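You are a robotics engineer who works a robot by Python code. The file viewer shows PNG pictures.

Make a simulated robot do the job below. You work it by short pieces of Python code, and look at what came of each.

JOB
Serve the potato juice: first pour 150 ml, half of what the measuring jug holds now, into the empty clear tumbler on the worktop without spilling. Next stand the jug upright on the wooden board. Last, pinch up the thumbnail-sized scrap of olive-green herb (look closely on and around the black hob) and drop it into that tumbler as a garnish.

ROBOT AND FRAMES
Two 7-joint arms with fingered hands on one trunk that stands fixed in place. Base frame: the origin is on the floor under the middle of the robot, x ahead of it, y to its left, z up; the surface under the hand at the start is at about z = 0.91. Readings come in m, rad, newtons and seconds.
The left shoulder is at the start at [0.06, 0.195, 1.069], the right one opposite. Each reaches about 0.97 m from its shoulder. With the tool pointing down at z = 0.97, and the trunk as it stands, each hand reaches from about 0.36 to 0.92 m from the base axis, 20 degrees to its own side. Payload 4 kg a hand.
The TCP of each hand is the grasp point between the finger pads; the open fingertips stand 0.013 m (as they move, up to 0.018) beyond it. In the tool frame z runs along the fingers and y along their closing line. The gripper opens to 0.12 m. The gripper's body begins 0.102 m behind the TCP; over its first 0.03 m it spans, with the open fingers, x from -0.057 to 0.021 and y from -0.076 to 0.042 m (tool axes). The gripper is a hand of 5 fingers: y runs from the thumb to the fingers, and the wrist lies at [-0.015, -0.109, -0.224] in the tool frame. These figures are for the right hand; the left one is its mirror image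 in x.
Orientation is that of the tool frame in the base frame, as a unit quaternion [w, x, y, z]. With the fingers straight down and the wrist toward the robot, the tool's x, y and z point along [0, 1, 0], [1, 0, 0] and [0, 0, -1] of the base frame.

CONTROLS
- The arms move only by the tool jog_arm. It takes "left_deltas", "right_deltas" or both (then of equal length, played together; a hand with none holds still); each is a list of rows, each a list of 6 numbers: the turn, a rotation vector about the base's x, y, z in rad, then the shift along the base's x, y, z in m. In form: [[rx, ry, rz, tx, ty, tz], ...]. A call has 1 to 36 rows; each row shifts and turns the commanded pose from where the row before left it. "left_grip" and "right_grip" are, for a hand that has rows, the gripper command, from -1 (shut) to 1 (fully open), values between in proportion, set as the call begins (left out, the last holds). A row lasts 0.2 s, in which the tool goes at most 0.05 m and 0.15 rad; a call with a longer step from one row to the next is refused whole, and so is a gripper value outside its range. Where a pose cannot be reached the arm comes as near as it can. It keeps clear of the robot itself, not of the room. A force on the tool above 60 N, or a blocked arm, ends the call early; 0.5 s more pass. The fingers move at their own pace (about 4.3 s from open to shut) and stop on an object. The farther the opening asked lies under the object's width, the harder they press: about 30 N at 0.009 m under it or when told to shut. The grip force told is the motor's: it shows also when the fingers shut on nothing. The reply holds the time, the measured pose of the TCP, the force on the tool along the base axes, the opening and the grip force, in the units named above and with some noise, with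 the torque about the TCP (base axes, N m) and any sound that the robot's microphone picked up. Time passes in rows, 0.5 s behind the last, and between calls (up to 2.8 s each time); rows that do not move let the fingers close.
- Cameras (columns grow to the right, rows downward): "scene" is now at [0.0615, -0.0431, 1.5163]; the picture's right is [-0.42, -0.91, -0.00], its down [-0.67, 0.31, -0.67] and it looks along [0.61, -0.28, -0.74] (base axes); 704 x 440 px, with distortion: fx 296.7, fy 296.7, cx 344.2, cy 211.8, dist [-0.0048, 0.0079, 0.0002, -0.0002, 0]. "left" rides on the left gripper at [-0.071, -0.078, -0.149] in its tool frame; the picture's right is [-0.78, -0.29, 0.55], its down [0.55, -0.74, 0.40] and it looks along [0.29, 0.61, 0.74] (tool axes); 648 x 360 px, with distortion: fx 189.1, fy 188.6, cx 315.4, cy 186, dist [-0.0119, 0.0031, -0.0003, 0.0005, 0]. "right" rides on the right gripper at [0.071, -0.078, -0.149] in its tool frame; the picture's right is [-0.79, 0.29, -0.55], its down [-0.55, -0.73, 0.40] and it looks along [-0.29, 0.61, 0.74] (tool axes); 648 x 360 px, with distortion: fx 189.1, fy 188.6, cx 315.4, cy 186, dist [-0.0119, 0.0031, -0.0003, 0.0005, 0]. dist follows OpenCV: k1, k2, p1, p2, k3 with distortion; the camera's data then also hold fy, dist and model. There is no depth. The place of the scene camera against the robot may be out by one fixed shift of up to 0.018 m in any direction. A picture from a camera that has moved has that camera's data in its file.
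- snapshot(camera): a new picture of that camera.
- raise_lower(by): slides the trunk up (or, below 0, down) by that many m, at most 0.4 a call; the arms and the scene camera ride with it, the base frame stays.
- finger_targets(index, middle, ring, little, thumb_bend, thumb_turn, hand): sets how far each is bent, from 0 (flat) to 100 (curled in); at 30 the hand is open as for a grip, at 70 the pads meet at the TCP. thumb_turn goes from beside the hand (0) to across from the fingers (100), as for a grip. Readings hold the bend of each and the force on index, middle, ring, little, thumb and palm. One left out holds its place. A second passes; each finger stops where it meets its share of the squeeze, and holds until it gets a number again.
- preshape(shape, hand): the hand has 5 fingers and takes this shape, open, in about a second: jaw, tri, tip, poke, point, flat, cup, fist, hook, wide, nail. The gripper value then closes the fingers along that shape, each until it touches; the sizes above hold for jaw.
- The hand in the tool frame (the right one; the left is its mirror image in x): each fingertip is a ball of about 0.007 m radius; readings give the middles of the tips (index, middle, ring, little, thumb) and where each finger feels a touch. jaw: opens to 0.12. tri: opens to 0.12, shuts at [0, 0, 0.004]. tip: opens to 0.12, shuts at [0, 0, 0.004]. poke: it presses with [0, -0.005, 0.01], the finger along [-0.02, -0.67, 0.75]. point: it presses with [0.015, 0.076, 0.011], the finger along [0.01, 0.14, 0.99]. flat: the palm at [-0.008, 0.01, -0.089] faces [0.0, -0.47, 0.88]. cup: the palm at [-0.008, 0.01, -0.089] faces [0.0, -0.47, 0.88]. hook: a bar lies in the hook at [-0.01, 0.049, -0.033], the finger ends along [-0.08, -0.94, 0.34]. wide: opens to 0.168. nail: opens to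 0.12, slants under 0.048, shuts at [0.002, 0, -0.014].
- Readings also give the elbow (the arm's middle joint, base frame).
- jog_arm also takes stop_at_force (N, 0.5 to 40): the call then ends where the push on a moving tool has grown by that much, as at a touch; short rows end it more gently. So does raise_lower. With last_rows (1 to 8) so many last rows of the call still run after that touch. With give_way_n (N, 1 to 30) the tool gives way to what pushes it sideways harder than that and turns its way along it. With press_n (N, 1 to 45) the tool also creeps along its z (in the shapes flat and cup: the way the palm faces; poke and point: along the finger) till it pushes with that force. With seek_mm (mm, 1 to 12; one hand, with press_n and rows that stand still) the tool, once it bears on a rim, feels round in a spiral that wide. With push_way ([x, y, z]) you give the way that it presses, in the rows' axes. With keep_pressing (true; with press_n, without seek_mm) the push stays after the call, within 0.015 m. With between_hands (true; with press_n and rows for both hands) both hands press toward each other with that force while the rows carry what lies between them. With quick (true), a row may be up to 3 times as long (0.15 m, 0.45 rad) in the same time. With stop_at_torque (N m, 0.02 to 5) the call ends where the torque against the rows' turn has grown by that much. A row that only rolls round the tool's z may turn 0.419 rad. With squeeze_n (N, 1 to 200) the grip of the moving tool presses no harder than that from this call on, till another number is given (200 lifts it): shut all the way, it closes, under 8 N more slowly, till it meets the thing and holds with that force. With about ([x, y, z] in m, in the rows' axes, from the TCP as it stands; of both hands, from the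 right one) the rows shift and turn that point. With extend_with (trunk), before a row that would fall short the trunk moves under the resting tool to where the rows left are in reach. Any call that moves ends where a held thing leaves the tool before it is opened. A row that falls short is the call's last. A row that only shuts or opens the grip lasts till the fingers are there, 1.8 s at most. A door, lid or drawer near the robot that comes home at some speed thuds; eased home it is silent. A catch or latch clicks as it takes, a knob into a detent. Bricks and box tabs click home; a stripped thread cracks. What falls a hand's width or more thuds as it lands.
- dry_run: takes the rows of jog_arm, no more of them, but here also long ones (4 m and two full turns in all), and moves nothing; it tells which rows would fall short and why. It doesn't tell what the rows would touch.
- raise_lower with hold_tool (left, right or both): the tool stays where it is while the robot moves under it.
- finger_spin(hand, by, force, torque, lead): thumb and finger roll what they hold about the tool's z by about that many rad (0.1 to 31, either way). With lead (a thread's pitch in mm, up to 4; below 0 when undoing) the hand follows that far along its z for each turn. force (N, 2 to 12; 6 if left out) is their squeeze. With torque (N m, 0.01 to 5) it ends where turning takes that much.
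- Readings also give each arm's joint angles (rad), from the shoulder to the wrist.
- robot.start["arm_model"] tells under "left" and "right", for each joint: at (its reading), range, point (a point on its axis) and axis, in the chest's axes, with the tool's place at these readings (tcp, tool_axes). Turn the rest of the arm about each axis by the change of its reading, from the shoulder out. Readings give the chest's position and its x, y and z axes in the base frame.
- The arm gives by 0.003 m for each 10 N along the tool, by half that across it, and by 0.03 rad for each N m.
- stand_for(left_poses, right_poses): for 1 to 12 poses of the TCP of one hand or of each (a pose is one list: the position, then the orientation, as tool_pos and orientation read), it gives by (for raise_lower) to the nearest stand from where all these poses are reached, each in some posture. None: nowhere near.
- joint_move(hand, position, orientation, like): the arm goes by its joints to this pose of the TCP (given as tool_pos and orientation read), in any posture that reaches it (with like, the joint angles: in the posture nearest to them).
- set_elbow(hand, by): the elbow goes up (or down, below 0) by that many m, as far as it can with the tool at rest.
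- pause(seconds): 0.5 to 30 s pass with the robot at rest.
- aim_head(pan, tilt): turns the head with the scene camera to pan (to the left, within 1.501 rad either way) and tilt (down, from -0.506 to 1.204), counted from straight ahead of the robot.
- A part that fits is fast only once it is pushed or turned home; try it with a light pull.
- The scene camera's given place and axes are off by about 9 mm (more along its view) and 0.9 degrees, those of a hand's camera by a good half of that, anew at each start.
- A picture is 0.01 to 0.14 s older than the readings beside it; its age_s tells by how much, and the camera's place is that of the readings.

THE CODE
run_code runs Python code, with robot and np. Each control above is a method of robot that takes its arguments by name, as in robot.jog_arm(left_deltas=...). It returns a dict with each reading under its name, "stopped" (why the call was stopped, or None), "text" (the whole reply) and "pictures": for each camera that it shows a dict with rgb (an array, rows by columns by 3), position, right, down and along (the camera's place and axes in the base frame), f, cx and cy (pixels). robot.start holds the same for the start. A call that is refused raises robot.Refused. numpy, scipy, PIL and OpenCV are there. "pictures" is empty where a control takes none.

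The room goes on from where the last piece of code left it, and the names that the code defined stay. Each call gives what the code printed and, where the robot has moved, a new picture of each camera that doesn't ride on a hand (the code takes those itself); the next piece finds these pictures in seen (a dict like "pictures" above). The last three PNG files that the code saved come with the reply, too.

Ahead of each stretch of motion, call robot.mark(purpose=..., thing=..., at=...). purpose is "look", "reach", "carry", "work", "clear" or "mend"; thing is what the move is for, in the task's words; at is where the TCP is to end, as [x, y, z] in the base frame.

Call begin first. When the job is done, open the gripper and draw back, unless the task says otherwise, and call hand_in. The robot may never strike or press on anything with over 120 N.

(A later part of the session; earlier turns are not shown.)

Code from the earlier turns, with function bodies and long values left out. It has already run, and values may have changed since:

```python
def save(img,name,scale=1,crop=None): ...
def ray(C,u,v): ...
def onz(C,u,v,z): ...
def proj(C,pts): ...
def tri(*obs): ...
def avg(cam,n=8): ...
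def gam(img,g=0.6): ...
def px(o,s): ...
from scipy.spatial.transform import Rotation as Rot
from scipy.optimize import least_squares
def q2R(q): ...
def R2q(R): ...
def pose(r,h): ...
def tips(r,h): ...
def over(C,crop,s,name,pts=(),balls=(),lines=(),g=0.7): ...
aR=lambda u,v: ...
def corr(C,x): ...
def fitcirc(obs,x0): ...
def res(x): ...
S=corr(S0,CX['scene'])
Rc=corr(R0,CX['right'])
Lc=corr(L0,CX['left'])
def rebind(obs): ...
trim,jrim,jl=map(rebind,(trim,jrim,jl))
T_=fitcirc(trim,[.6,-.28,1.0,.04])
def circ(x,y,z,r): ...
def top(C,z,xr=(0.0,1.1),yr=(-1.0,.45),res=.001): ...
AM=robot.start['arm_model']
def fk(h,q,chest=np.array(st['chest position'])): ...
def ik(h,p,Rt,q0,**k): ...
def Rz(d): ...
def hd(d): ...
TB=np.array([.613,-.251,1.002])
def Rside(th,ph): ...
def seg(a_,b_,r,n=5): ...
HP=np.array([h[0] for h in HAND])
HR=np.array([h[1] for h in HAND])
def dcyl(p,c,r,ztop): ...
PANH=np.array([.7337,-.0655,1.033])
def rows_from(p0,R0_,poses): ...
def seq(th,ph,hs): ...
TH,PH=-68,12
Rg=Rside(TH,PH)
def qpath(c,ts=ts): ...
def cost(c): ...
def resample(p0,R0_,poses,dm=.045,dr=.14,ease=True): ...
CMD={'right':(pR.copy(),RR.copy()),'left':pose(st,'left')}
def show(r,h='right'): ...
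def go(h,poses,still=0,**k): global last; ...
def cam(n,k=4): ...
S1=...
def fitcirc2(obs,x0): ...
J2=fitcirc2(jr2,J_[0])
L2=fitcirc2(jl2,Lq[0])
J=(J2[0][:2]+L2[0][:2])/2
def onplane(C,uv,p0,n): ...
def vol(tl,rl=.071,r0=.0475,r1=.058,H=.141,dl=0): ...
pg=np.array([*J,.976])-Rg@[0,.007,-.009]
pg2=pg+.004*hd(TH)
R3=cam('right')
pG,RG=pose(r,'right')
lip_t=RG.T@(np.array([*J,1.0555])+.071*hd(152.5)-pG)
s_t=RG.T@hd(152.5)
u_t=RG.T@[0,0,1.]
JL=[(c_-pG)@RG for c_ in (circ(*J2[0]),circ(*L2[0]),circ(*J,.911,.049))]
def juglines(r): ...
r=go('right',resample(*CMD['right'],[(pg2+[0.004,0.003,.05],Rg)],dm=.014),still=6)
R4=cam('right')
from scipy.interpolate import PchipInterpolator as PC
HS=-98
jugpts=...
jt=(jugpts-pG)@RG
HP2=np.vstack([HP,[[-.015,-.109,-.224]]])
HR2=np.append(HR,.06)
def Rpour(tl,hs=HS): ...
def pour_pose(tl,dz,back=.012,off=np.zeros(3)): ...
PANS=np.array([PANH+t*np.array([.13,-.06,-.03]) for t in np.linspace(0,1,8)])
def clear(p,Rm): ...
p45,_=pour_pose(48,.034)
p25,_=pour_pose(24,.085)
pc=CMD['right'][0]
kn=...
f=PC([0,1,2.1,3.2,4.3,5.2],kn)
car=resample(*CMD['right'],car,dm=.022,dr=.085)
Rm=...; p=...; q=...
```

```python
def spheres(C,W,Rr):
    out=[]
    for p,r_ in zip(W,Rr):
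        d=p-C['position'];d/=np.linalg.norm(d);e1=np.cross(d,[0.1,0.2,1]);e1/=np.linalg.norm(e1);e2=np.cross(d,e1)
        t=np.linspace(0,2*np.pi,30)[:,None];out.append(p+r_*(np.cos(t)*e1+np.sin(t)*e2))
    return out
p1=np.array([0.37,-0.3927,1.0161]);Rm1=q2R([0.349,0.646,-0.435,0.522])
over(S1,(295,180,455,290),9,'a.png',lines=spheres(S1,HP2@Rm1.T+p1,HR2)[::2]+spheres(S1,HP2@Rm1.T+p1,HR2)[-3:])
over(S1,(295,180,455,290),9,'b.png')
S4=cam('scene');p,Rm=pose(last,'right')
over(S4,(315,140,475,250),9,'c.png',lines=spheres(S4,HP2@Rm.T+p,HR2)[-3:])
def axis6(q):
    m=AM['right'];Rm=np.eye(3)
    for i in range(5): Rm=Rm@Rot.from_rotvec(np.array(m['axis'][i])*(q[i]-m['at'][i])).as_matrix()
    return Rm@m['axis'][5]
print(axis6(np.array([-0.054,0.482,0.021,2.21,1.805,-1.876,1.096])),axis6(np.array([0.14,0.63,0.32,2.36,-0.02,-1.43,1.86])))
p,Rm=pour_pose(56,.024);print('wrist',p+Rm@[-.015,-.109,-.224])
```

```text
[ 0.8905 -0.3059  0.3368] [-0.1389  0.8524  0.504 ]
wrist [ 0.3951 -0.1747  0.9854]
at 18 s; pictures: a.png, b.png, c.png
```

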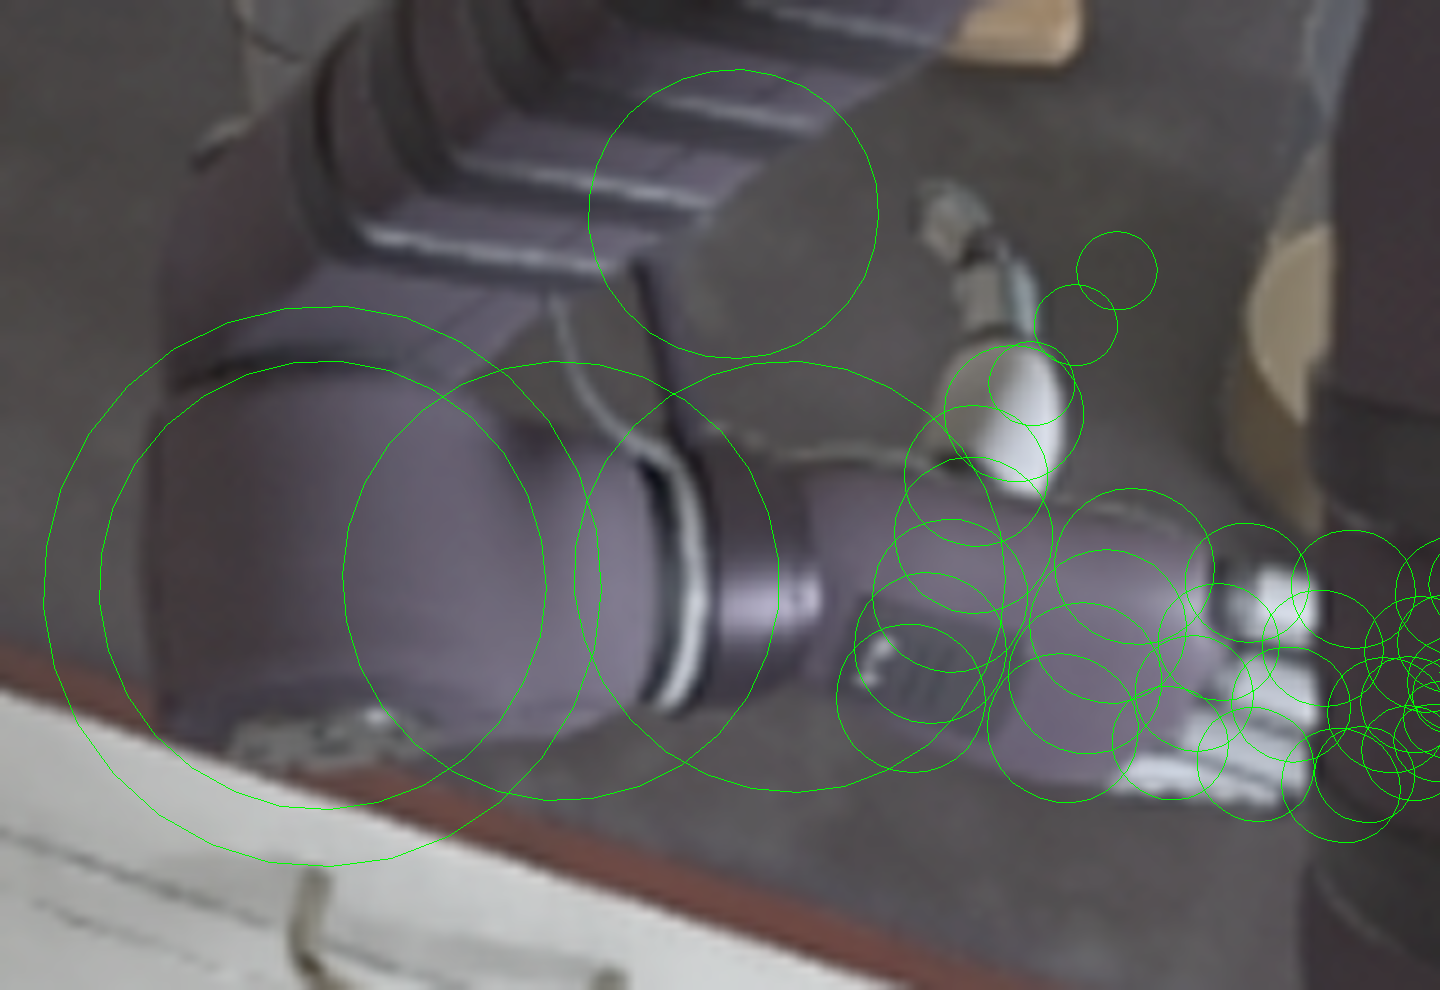

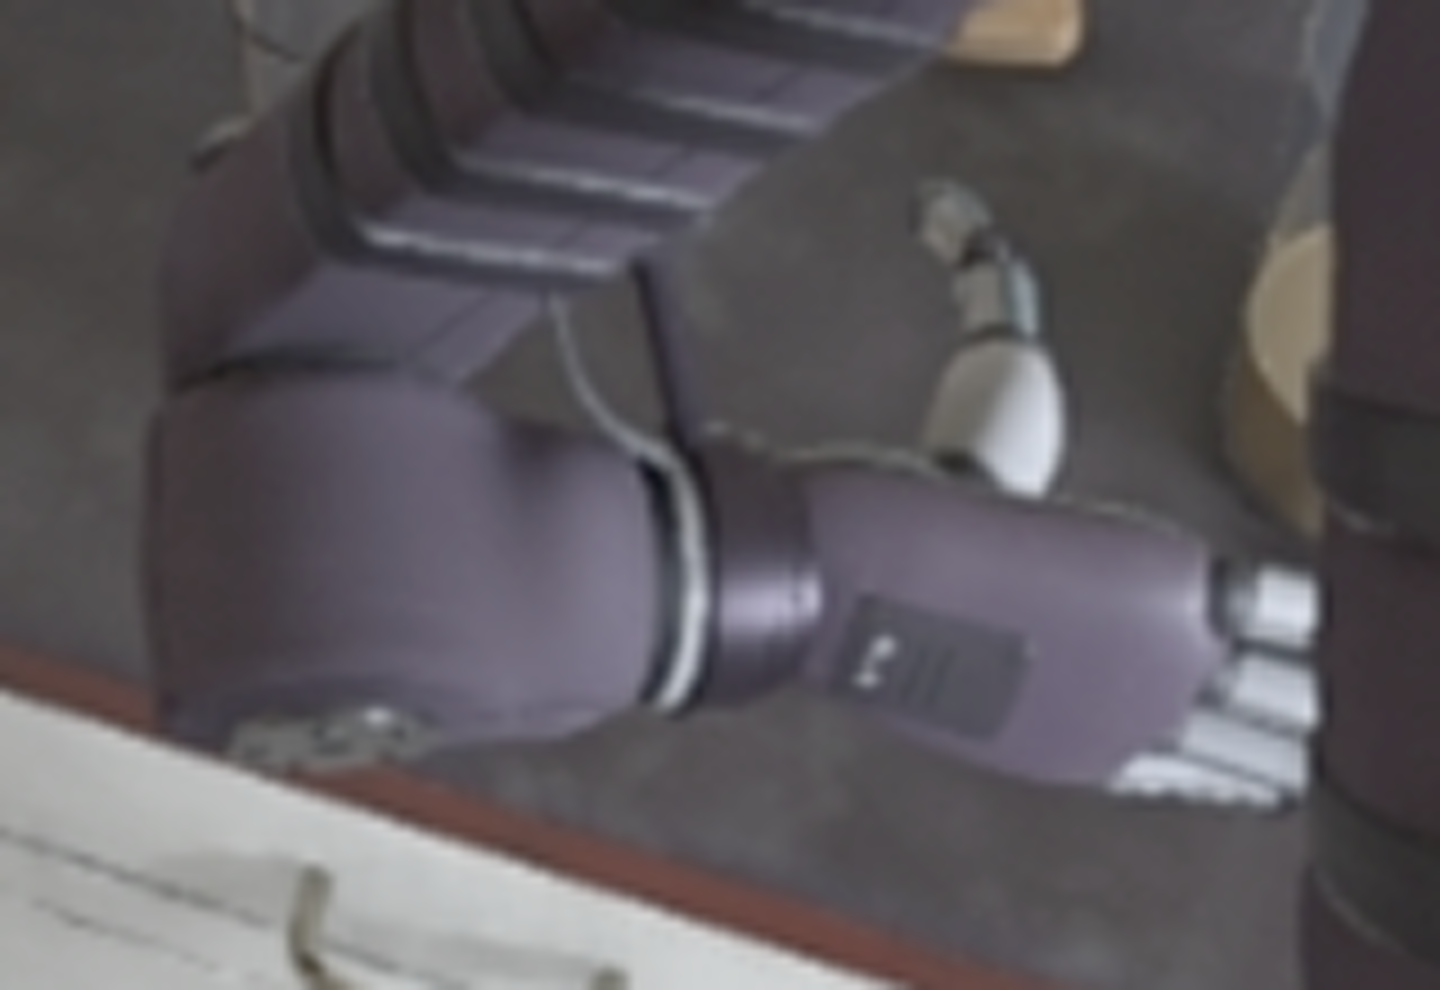

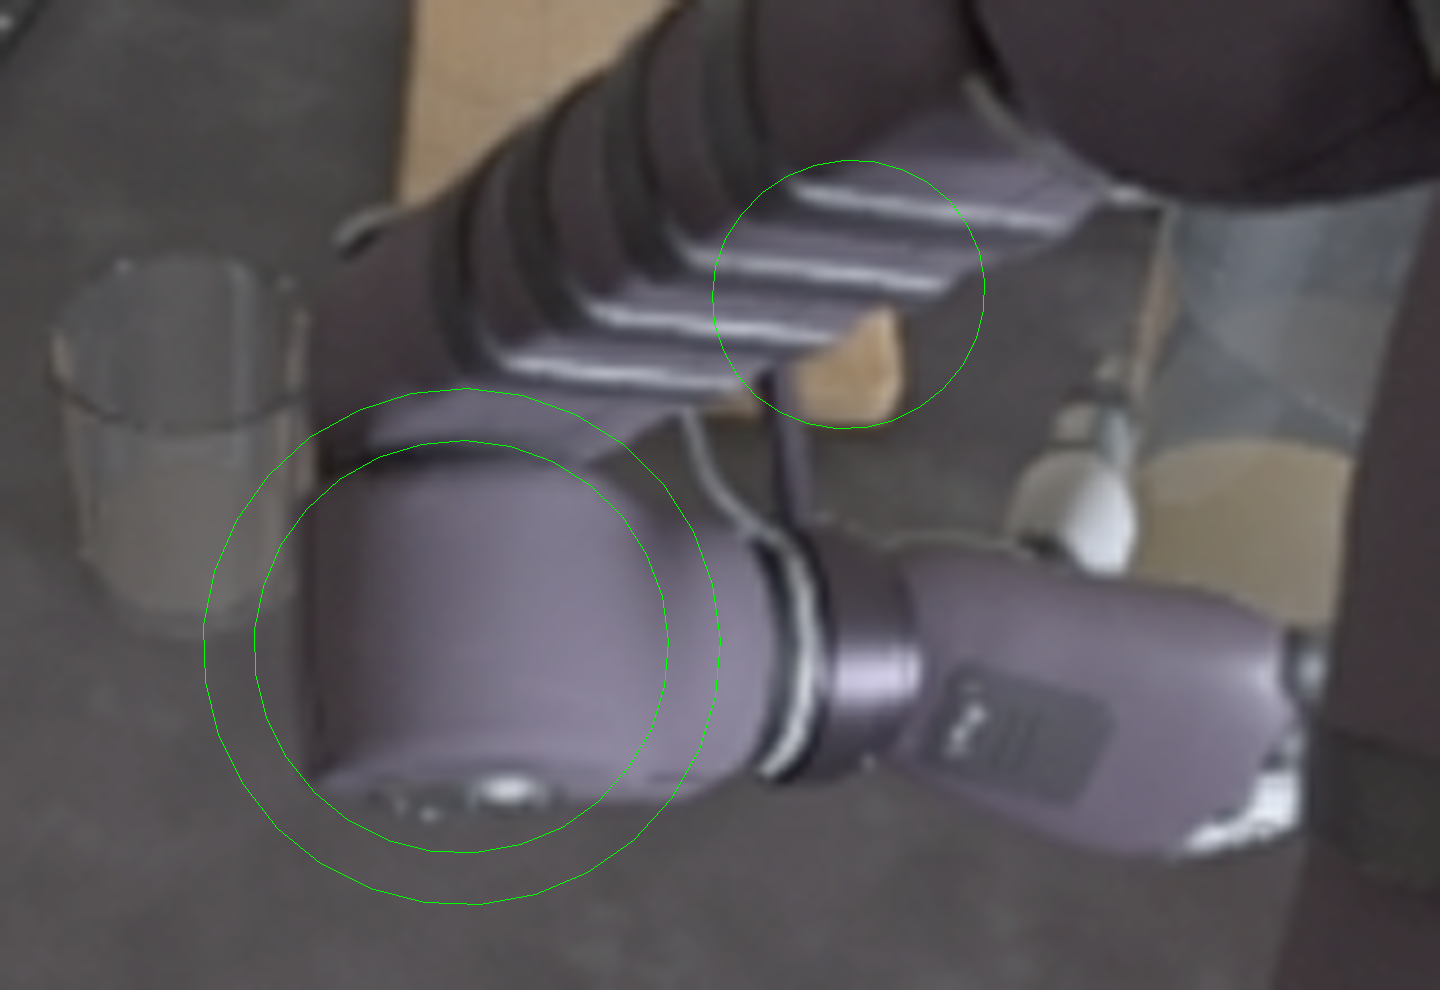

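```python
HR2[-1]=.052
p45,_=pour_pose(48,.040,back=.022)
kn=np.array([[*pc,152.5,0],[.50,-.465,1.07,177,0],[.59,-.37,1.108,210,0],[.628,-.235,1.116,243,3],[.63,-.122,1.096,260,23],[*p45,360+HS,48]])
f=PC([0,1,2.1,3.2,4.3,5.2],kn)
car=[(v[:3],Rpour(v[4],v[3])) for v in f(np.linspace(0,5.2,60))[1:]]
car=resample(*CMD['right'],car,dm=.023,dr=.088);print(len(car))
for p,Rm in car[-13:]: print(p.round(3),clear(p,Rm))
robot.mark(purpose='carry',thing='measuring jug',at=[float(v) for v in p45])
r=go('right',car,still=36-len(car));show(r)
def state(r):
    p,Rm=pose(r,'right');u=Rm@u_t;print('tilt %.1f'%np.degrees(np.arccos(u[2])),'lip-TB',p+Rm@lip_t-TB,clear(p,Rm))
state(r)
TL=[circ(*T_[0]),circ(*TB[:2],.911,.033)]
R5=cam('right');p,Rm=pose(r,'right');over(R5,(0,0,648,360),2.4,'a.png',lines=juglines(r)[:1]+TL,pts=[p+Rm@lip_t])
S5=cam('scene');over(S5,(230,110,400,260),7,'b.png',lines=juglines(r)[:1]+TL,pts=[p+Rm@lip_t])
L5=cam('left');over(L5,(380,60,648,300),4.5,'c.png',lines=juglines(r)[:1]+TL,pts=[p+Rm@lip_t]);
```

```text
31
[ 0.628 -0.24   1.116] hand-tumb 0.065 floor 0.152 jug-tumb 0.049 pan 0.109
[ 0.628 -0.217  1.115] hand-tumb 0.059 floor 0.150 jug-tumb 0.047 pan 0.095
[ 0.629 -0.194  1.114] hand-tumb 0.055 floor 0.146 jug-tumb 0.043 pan 0.086
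[ 0.629 -0.172  1.111] hand-tumb 0.048 floor 0.139 jug-tumb 0.037 pan 0.083
[ 0.629 -0.15   1.107] hand-tumb 0.039 floor 0.130 jug-tumb 0.034 pan 0.066
[ 0.63  -0.133  1.102] hand-tumb 0.028 floor 0.119 jug-tumb 0.045 pan 0.052
[ 0.63  -0.123  1.097] hand-tumb 0.019 floor 0.107 jug-tumb 0.056 pan 0.044
[ 0.63  -0.119  1.09 ] hand-tumb 0.014 floor 0.094 jug-tumb 0.059 pan 0.039
[ 0.631 -0.117  1.081] hand-tumb 0.018 floor 0.079 jug-tumb 0.057 pan 0.035
[ 0.632 -0.115  1.071] hand-tumb 0.024 floor 0.064 jug-tumb 0.052 pan 0.033
[ 0.632 -0.114  1.061] hand-tumb 0.020 floor 0.050 jug-tumb 0.044 pan 0.032
[ 0.633 -0.114  1.053] hand-tumb 0.015 floor 0.038 jug-tumb 0.036 pan 0.032
[ 0.633 -0.114  1.049] hand-tumb 0.015 floor 0.033 jug-tumb 0.031 pan 0.032
stopped: None t 24.9
  right_tool_pos [0.6317, -0.1142, 1.0482]
  right_orientation [-0.479, 0.543, 0.029, 0.689]
  right_force [0.0, 0.3, -4.4]
  right_mean force [-0.09, 0.0, -4.66]
  right_wrist_torque [0.01, 0.01, 0.01]
  right_width 0.108
  right_grip_force 23.5
  right_shape wide
  right_bend [33.0, 34.0, 34.0, 36.0, 35.0, 98.0]
  right_finger forces [13.2, 11.3, 3.6, 0.0, 26.0, 0.0]
  right_fingertips [[0.0053, 0.062, 0.0053], [-0.0125, 0.0616, 0.0055], [-0.0278, 0.0623, 0.0023], [-0.0441, 0.0611, -0.0141], [0.0004, -0.0601, 0.0039]]
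  right_touch [[0.0057, 0.0575, 0.0043], [-0.0112, 0.0571, 0.0044], [-0.0279, 0.0572, 0.0013], None, [0.0016, -0.0468, -0.024]]
  right_joint angles [0.066, 0.597, 0.271, 2.368, 0.033, -1.377, 1.747]
  right_elbow [0.2903, -0.2928, 1.3218]
  right joints allow a turn about the tool's z of [1.047, -0.873]
  trunk travel left (down, up) [-0.491, 0.099]
  chest position [0.0022, 0.0, 1.0688]
tilt 47.9 lip-TB [0.0019 0.0214 0.0394] hand-tumb 0.015 floor 0.032 jug-tumb 0.031 pan 0.034
at 25 s; pictures: scene, a.png, b.png, c.png
```

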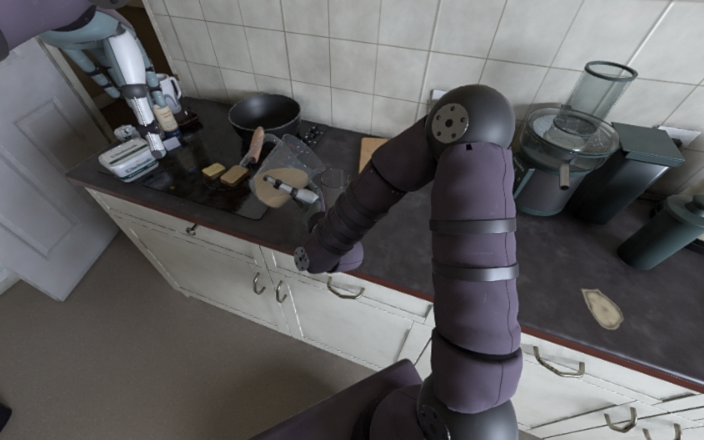

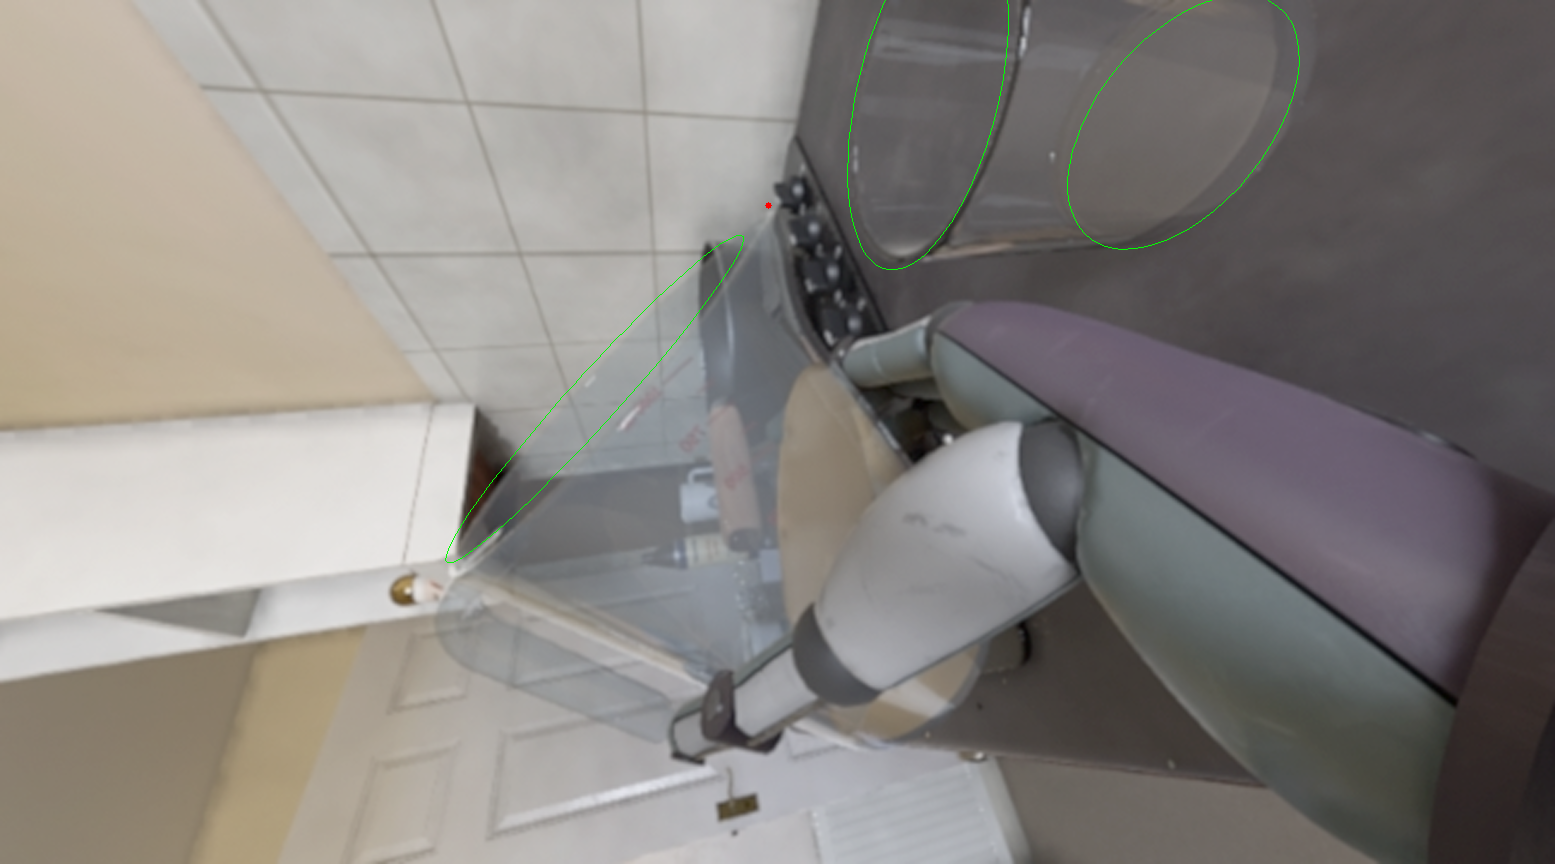

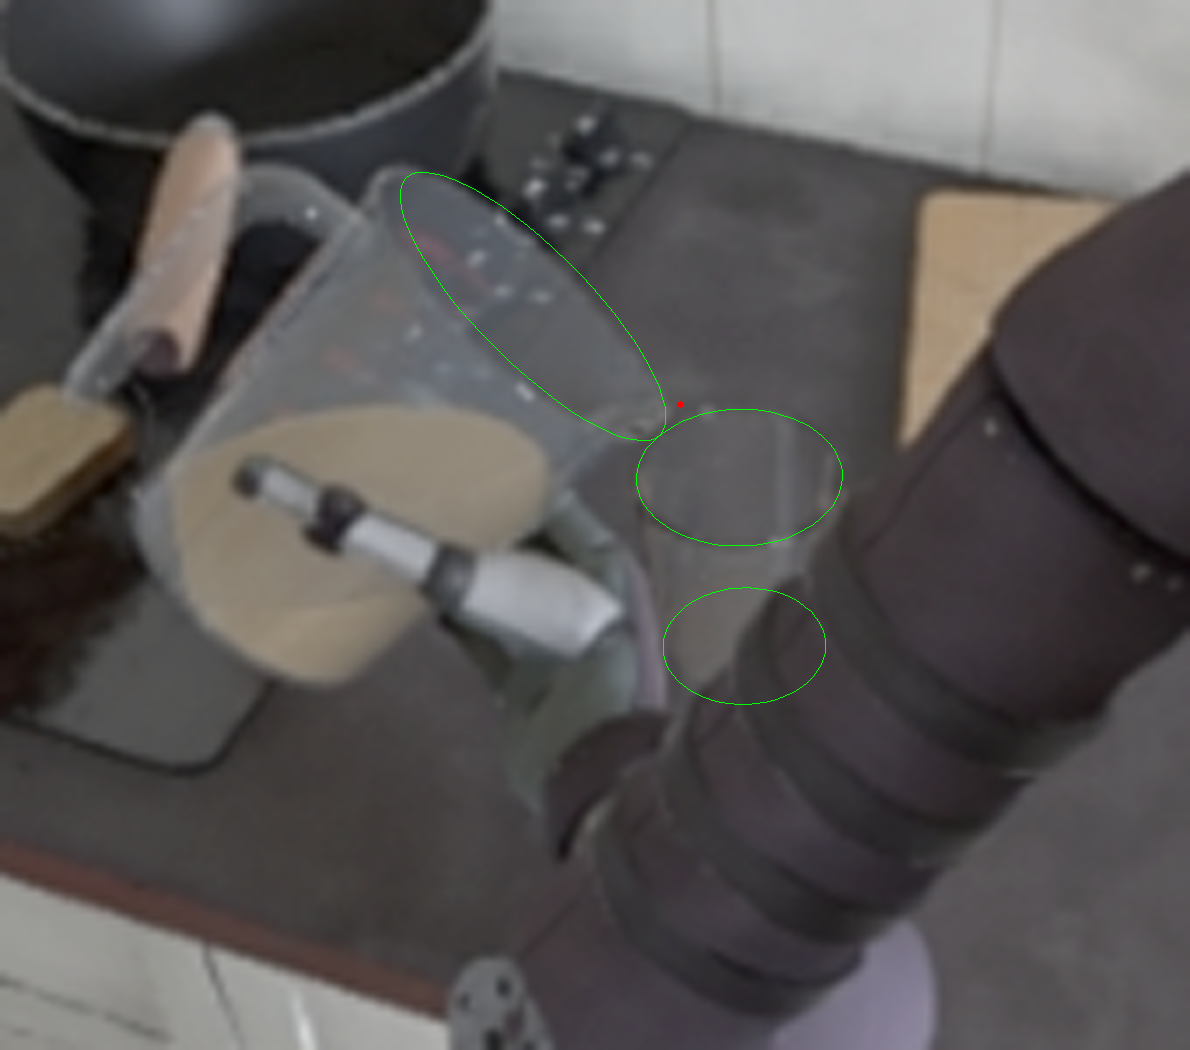

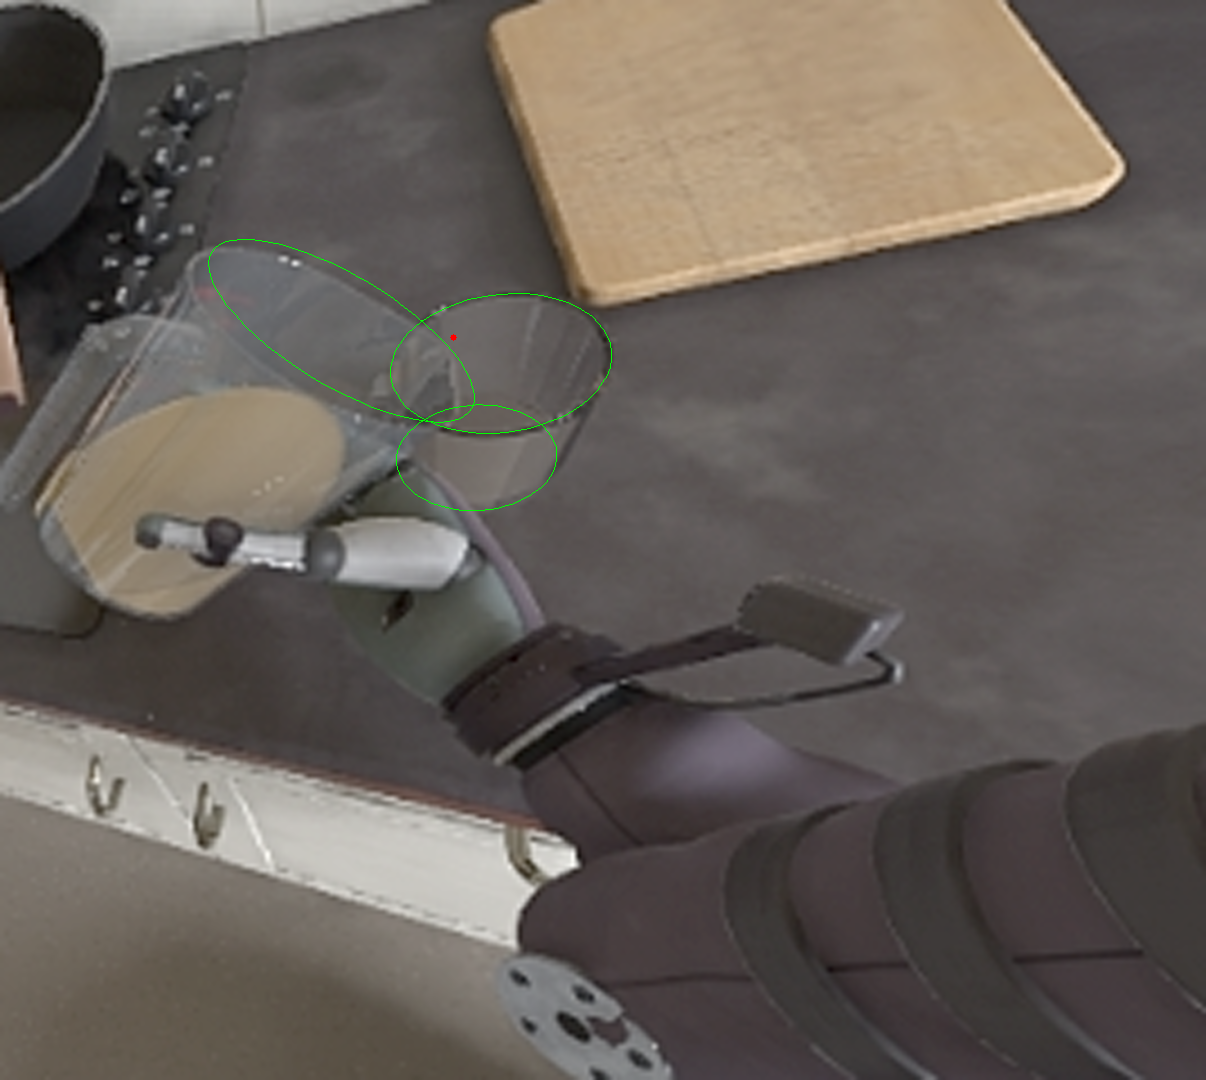

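```python
R5=cam('right',16)
def stretch(C,crop,s,name,lo,hi,**k):
    D=dict(C);D['rgb']=np.clip((C['rgb'].astype(float)-lo)/(hi-lo)*255,0,255).astype(np.uint8);return over(D,crop,s,name,g=1,**k)
print(R5['rgb'][20:100:20,400:560:30].mean(2))
stretch(R5,(310,0,570,140),6,'a.png',25,95)
stretch(Lc,(455,115,525,185),14,'b.png',25,120);
```

```text
[[74.3333 75.     69.3333 71.3333 73.     53.6667]
 [61.6667 74.6667 73.     75.     78.     54.6667]
 [61.6667 69.6667 69.6667 71.3333 62.3333 50.3333]
 [59.3333 62.     65.3333 67.3333 50.6667 51.3333]]
at 25 s; pictures: a.png, b.png
```

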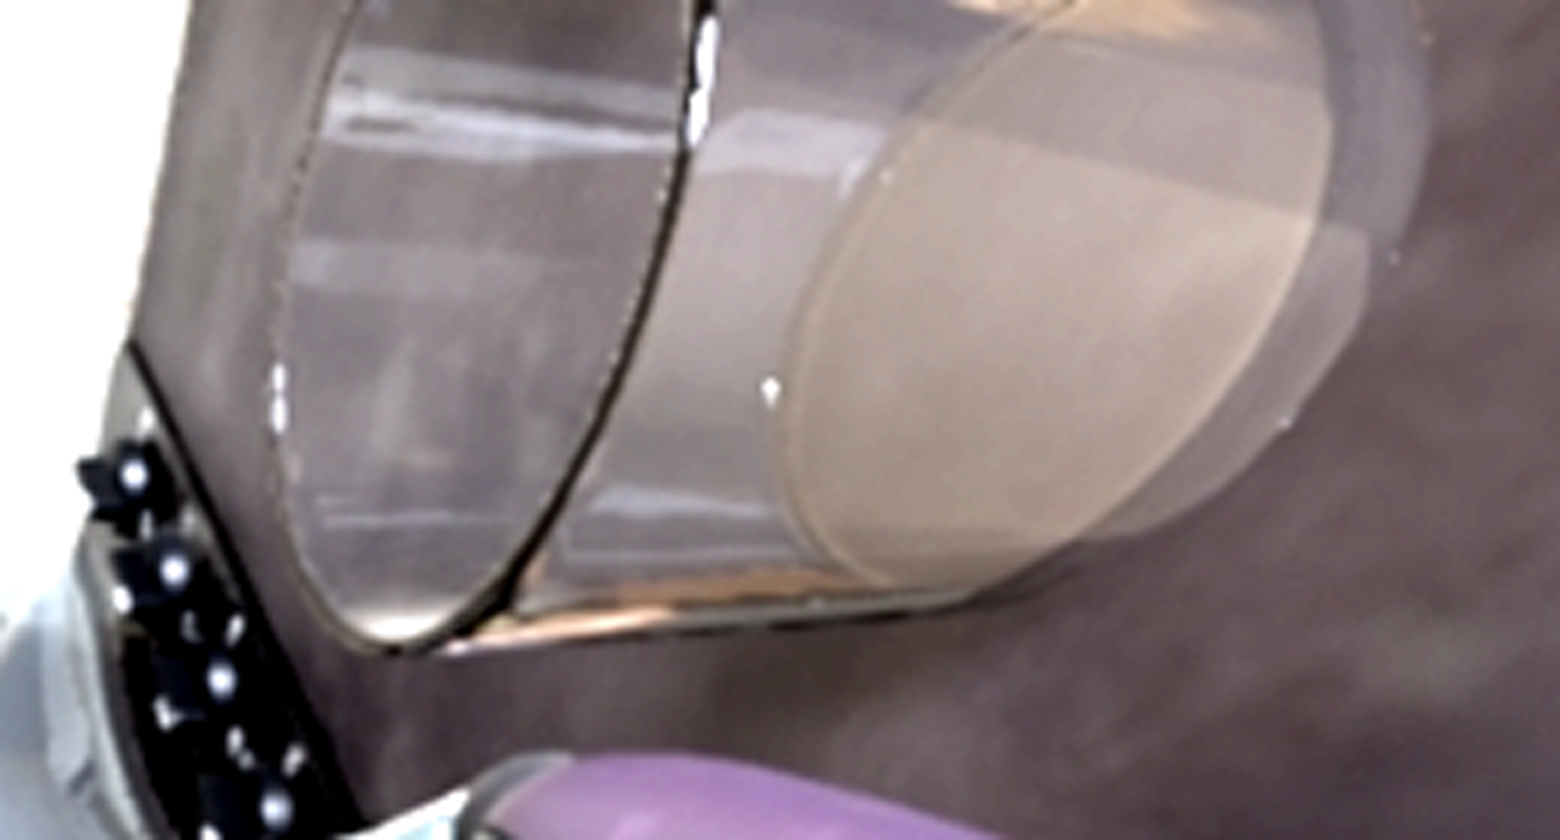

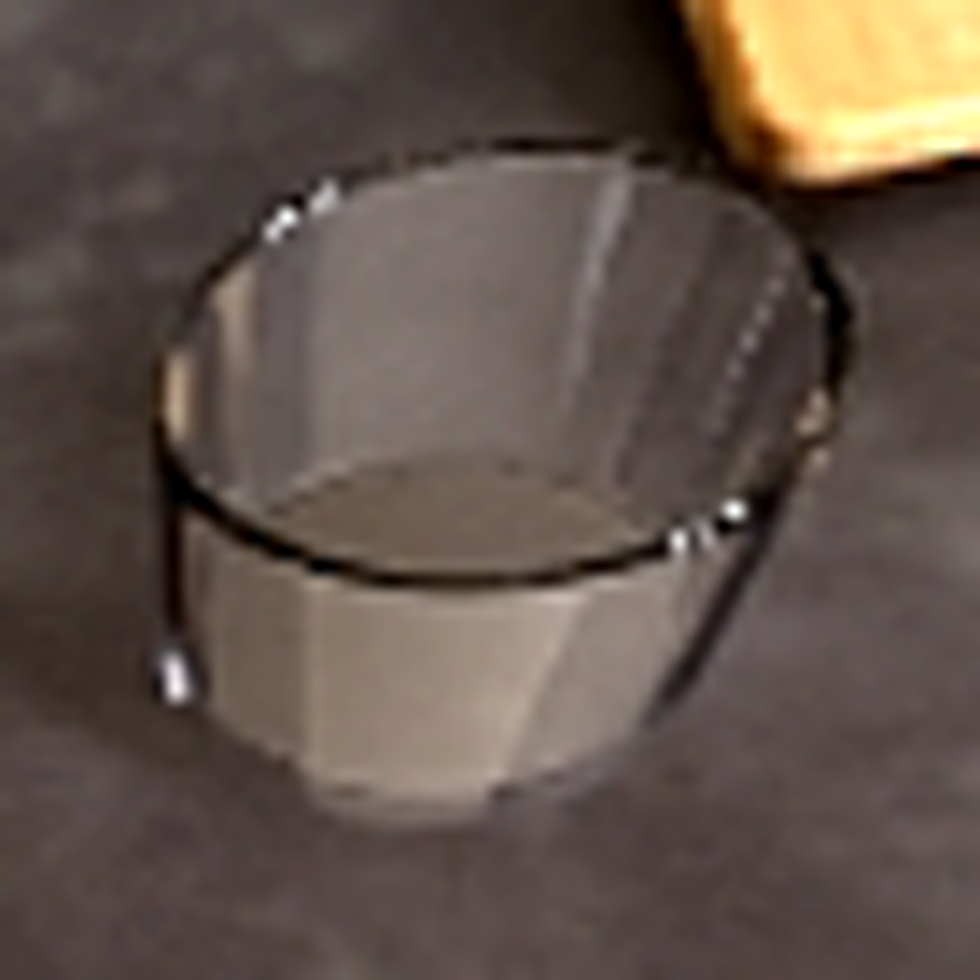

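```python
ta=px((310,0),6)
rimR=[ta(*p) for p in [(352,5),(315,110),(283,270),(275,400),(283,540),(320,620),(395,655),(470,628),(530,555),(600,425),(650,280),(685,150),(700,10)]]
floorR=[ta(*p) for p in [(1075,3),(960,85),(885,175),(815,300),(792,420),(815,530),(900,588),(1020,572),(1150,475),(1260,335),(1320,200),(1330,110),(1310,10)]]
baseR=[ta(*p) for p in [(1432,120),(1400,255),(1290,425),(1200,505)]]
def cres(C,uvs,x,y,z,r_):
    t=np.linspace(0,2*np.pi,721);U=proj(C,np.stack([x+r_*np.cos(t),y+r_*np.sin(t),z+0*t],1));out=[]
    for uv in uvs:
        i=np.argmin(np.linalg.norm(U[:-1]-uv,axis=1));d=U[i+1]-U[i];d/=np.linalg.norm(d);w=np.array(uv)-U[i];out.append(d[0]*w[1]-d[1]*w[0])
    return np.array(out)
print('rim by each static camera',[least_squares(lambda x:cres(C,[uv for D,uv in trim if D is C],x[0],x[1],1.001,x[2]),[.613,-.251,.038],x_scale=.01).x for C in (S,Lc,Rc)])
for rr in (.037,.038,.039):
    so=least_squares(lambda x:np.concatenate([cres(R5,rimR,x[0],x[1],x[2],rr),cres(R5,floorR,x[0],x[1],x[3],x[4]),cres(R5,baseR,x[0],x[1],x[5],x[4]+.0015)]),[.613,-.255,1.0,.917,.033,.91],x_scale=.01)
    print(rr,so.x,np.abs(so.fun).max())
```

```text
rim by each static camera [array([ 0.6139, -0.252 ,  0.0388]), array([ 0.6139, -0.2505,  0.0386]), array([ 0.6132, -0.2505,  0.038 ])]
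0.037 [ 0.6044 -0.2504  1.0046  0.9274  0.0295  0.9175] 1.2493542973072542
0.038 [ 0.6078 -0.2518  1.0026  0.9233  0.0303  0.913 ] 1.2510946722542031
0.039 [ 0.6111 -0.2532  1.0006  0.9192  0.0311  0.9086] 1.2513747499621939
at 25 s; pictures: none, as the robot has not moved
```

```python
TB0=TB.copy();TB=np.array([.611,-.2535,1.0016])
TH_=np.array([.6095,-.2525])
def rin(z): return .031+.0065*(z-.921)/.0806
def tvol(z): h=z-.921;return np.pi*h/3*(rin(z)**2+rin(z)*.031+.031**2)*1e6
def look(r):
    global RN,LN
    state(r);print(r.get('right_mean force'),r['right_finger forces'],r['stopped'],r['time_s'],[ (k,v) for k,v in r.items() if 'sound' in k or 'heard' in k])
    RN=cam('right',3);LN=cam('left',3)
    over(RN,(260,0,580,260),4.5,'a.png');over(LN,(380,90,560,220),6,'b.png')
robot.mark(purpose='work',thing='pour potato juice into the tumbler',at=[float(v) for v in pour_pose(64,.026,.015)[0]])
ps=[pour_pose(48+7*t,.040-.012*t,.0245-.0095*t) for t in (.1,.28,.5,.72,.9,1)]+[pour_pose(t,.028,.015) for t in np.arange(55.5,58.1,.5)]
r=go('right',ps,still=6);look(r)
```

```text
tilt 58.0 lip-TB [0.0008 0.0137 0.029 ] hand-tumb 0.013 floor 0.029 jug-tumb 0.024 pan 0.034
[-0.05, 0.08, -4.45] [12.8, 11.7, 4.0, 0.1, 26.0, 0.0] None 28.7 []
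at 29 s; pictures: scene, a.png, b.png
```

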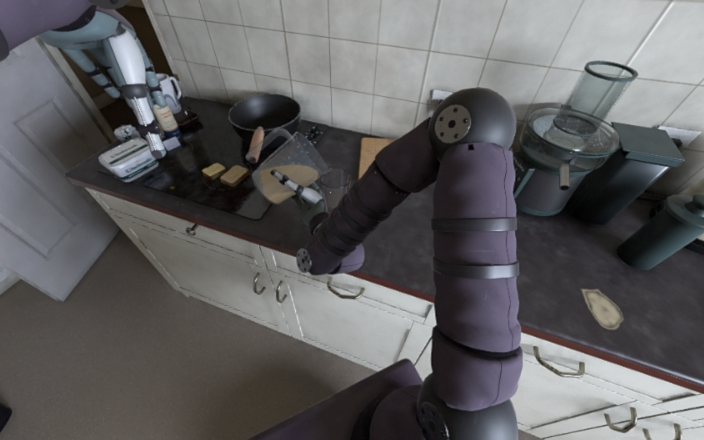

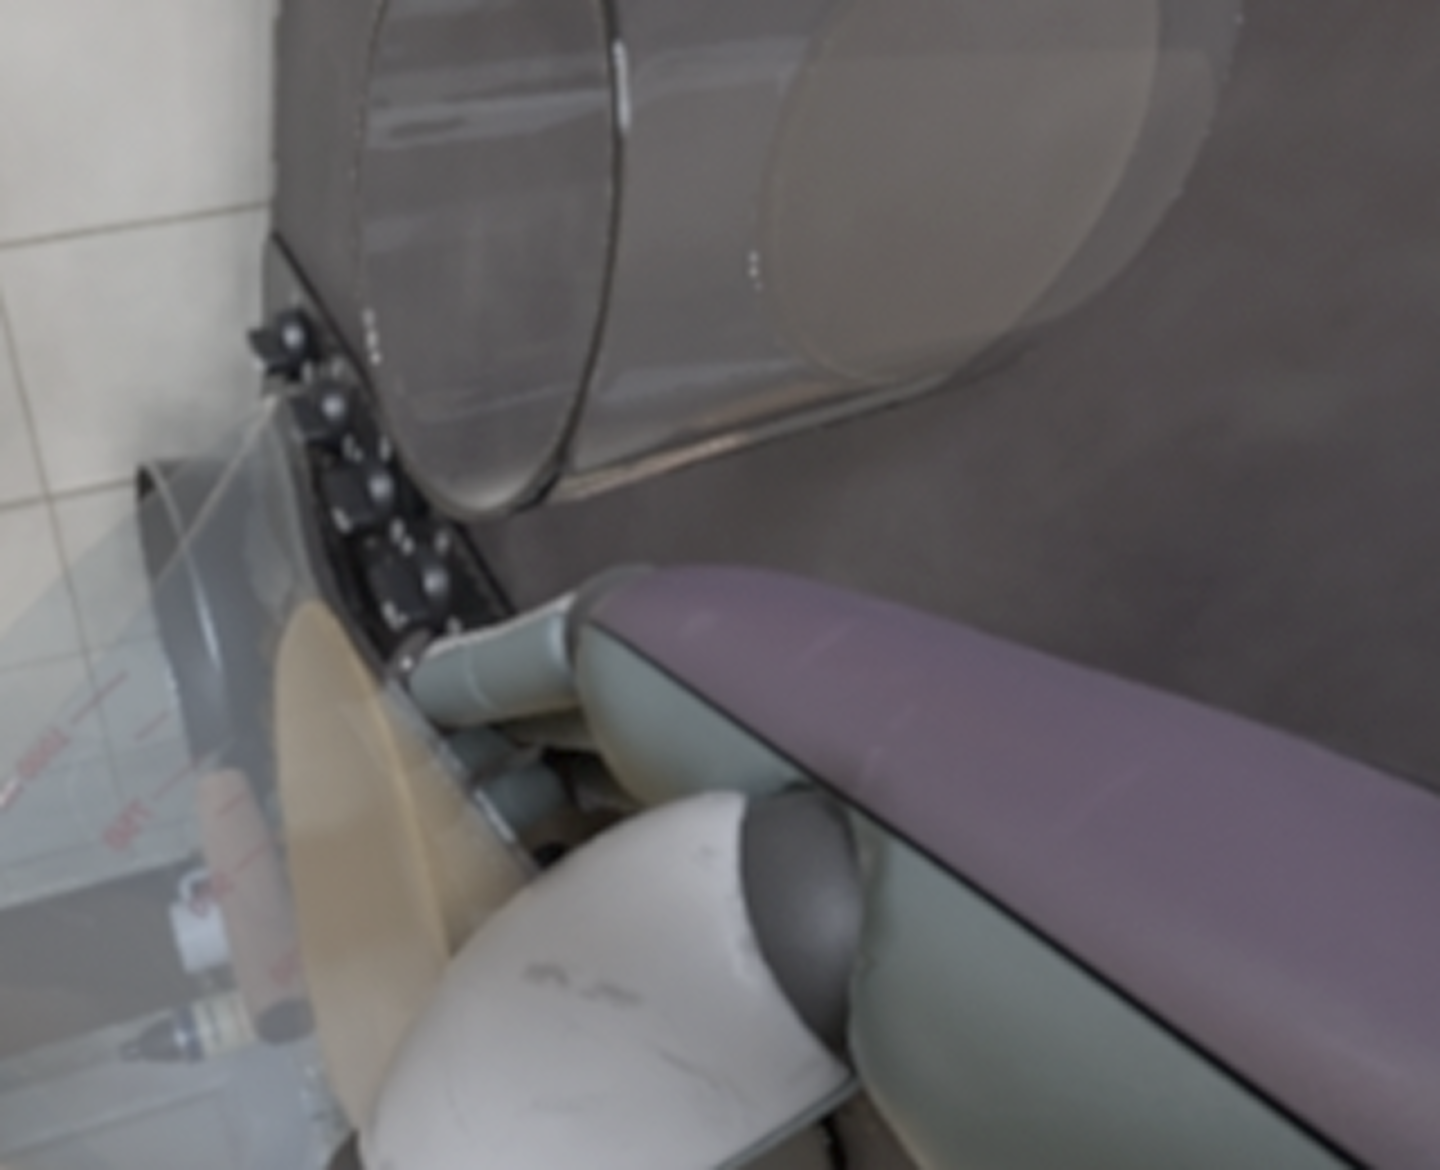

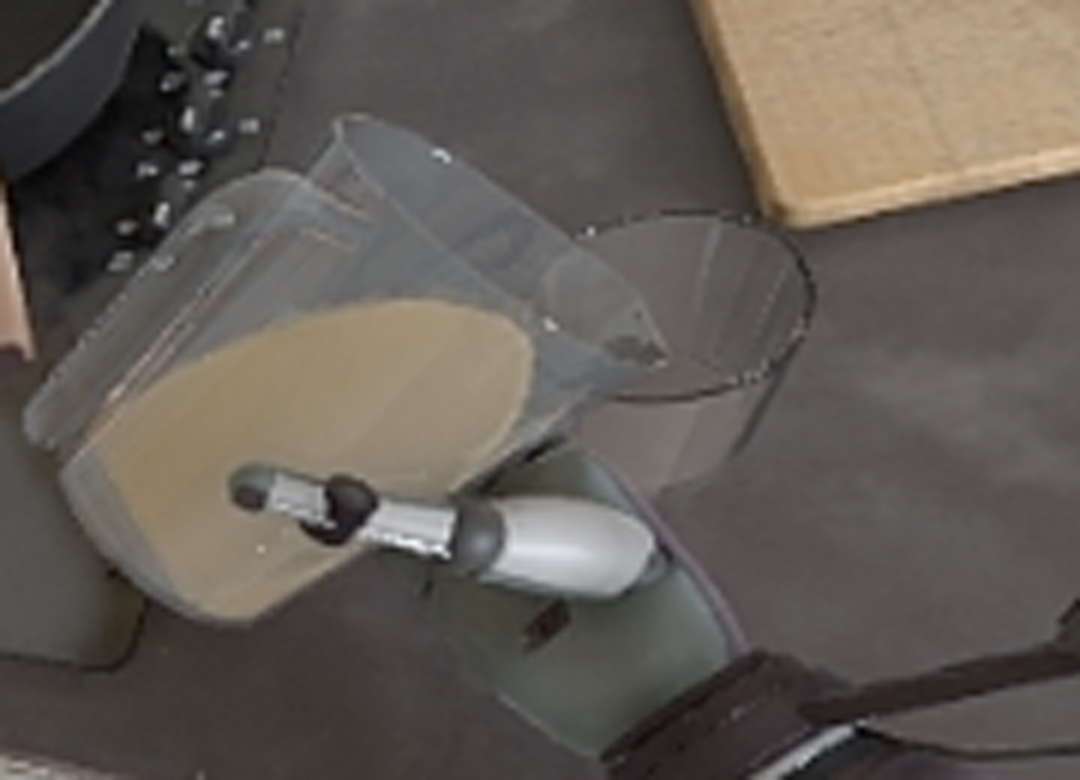

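```python
def pp(t): 
    k=np.clip((t-58)/6,0,1);return pour_pose(t,.028-.004*k,.015-.004*k)
r=go('right',[pp(t) for t in (58.7,59.7,60.7,61.6,62.4,63.1,63.7,64.3,64.8,65.2)],still=4);look(r)
```

```text
tilt 65.2 lip-TB [0.0008 0.0112 0.0246] hand-tumb 0.013 floor 0.028 jug-tumb 0.024 pan 0.035
[-0.2, 0.21, -4.12] [12.8, 11.5, 4.0, 0.1, 26.1, 0.1] None 32.2 []
at 36 s; pictures: scene, a.png, b.png
```

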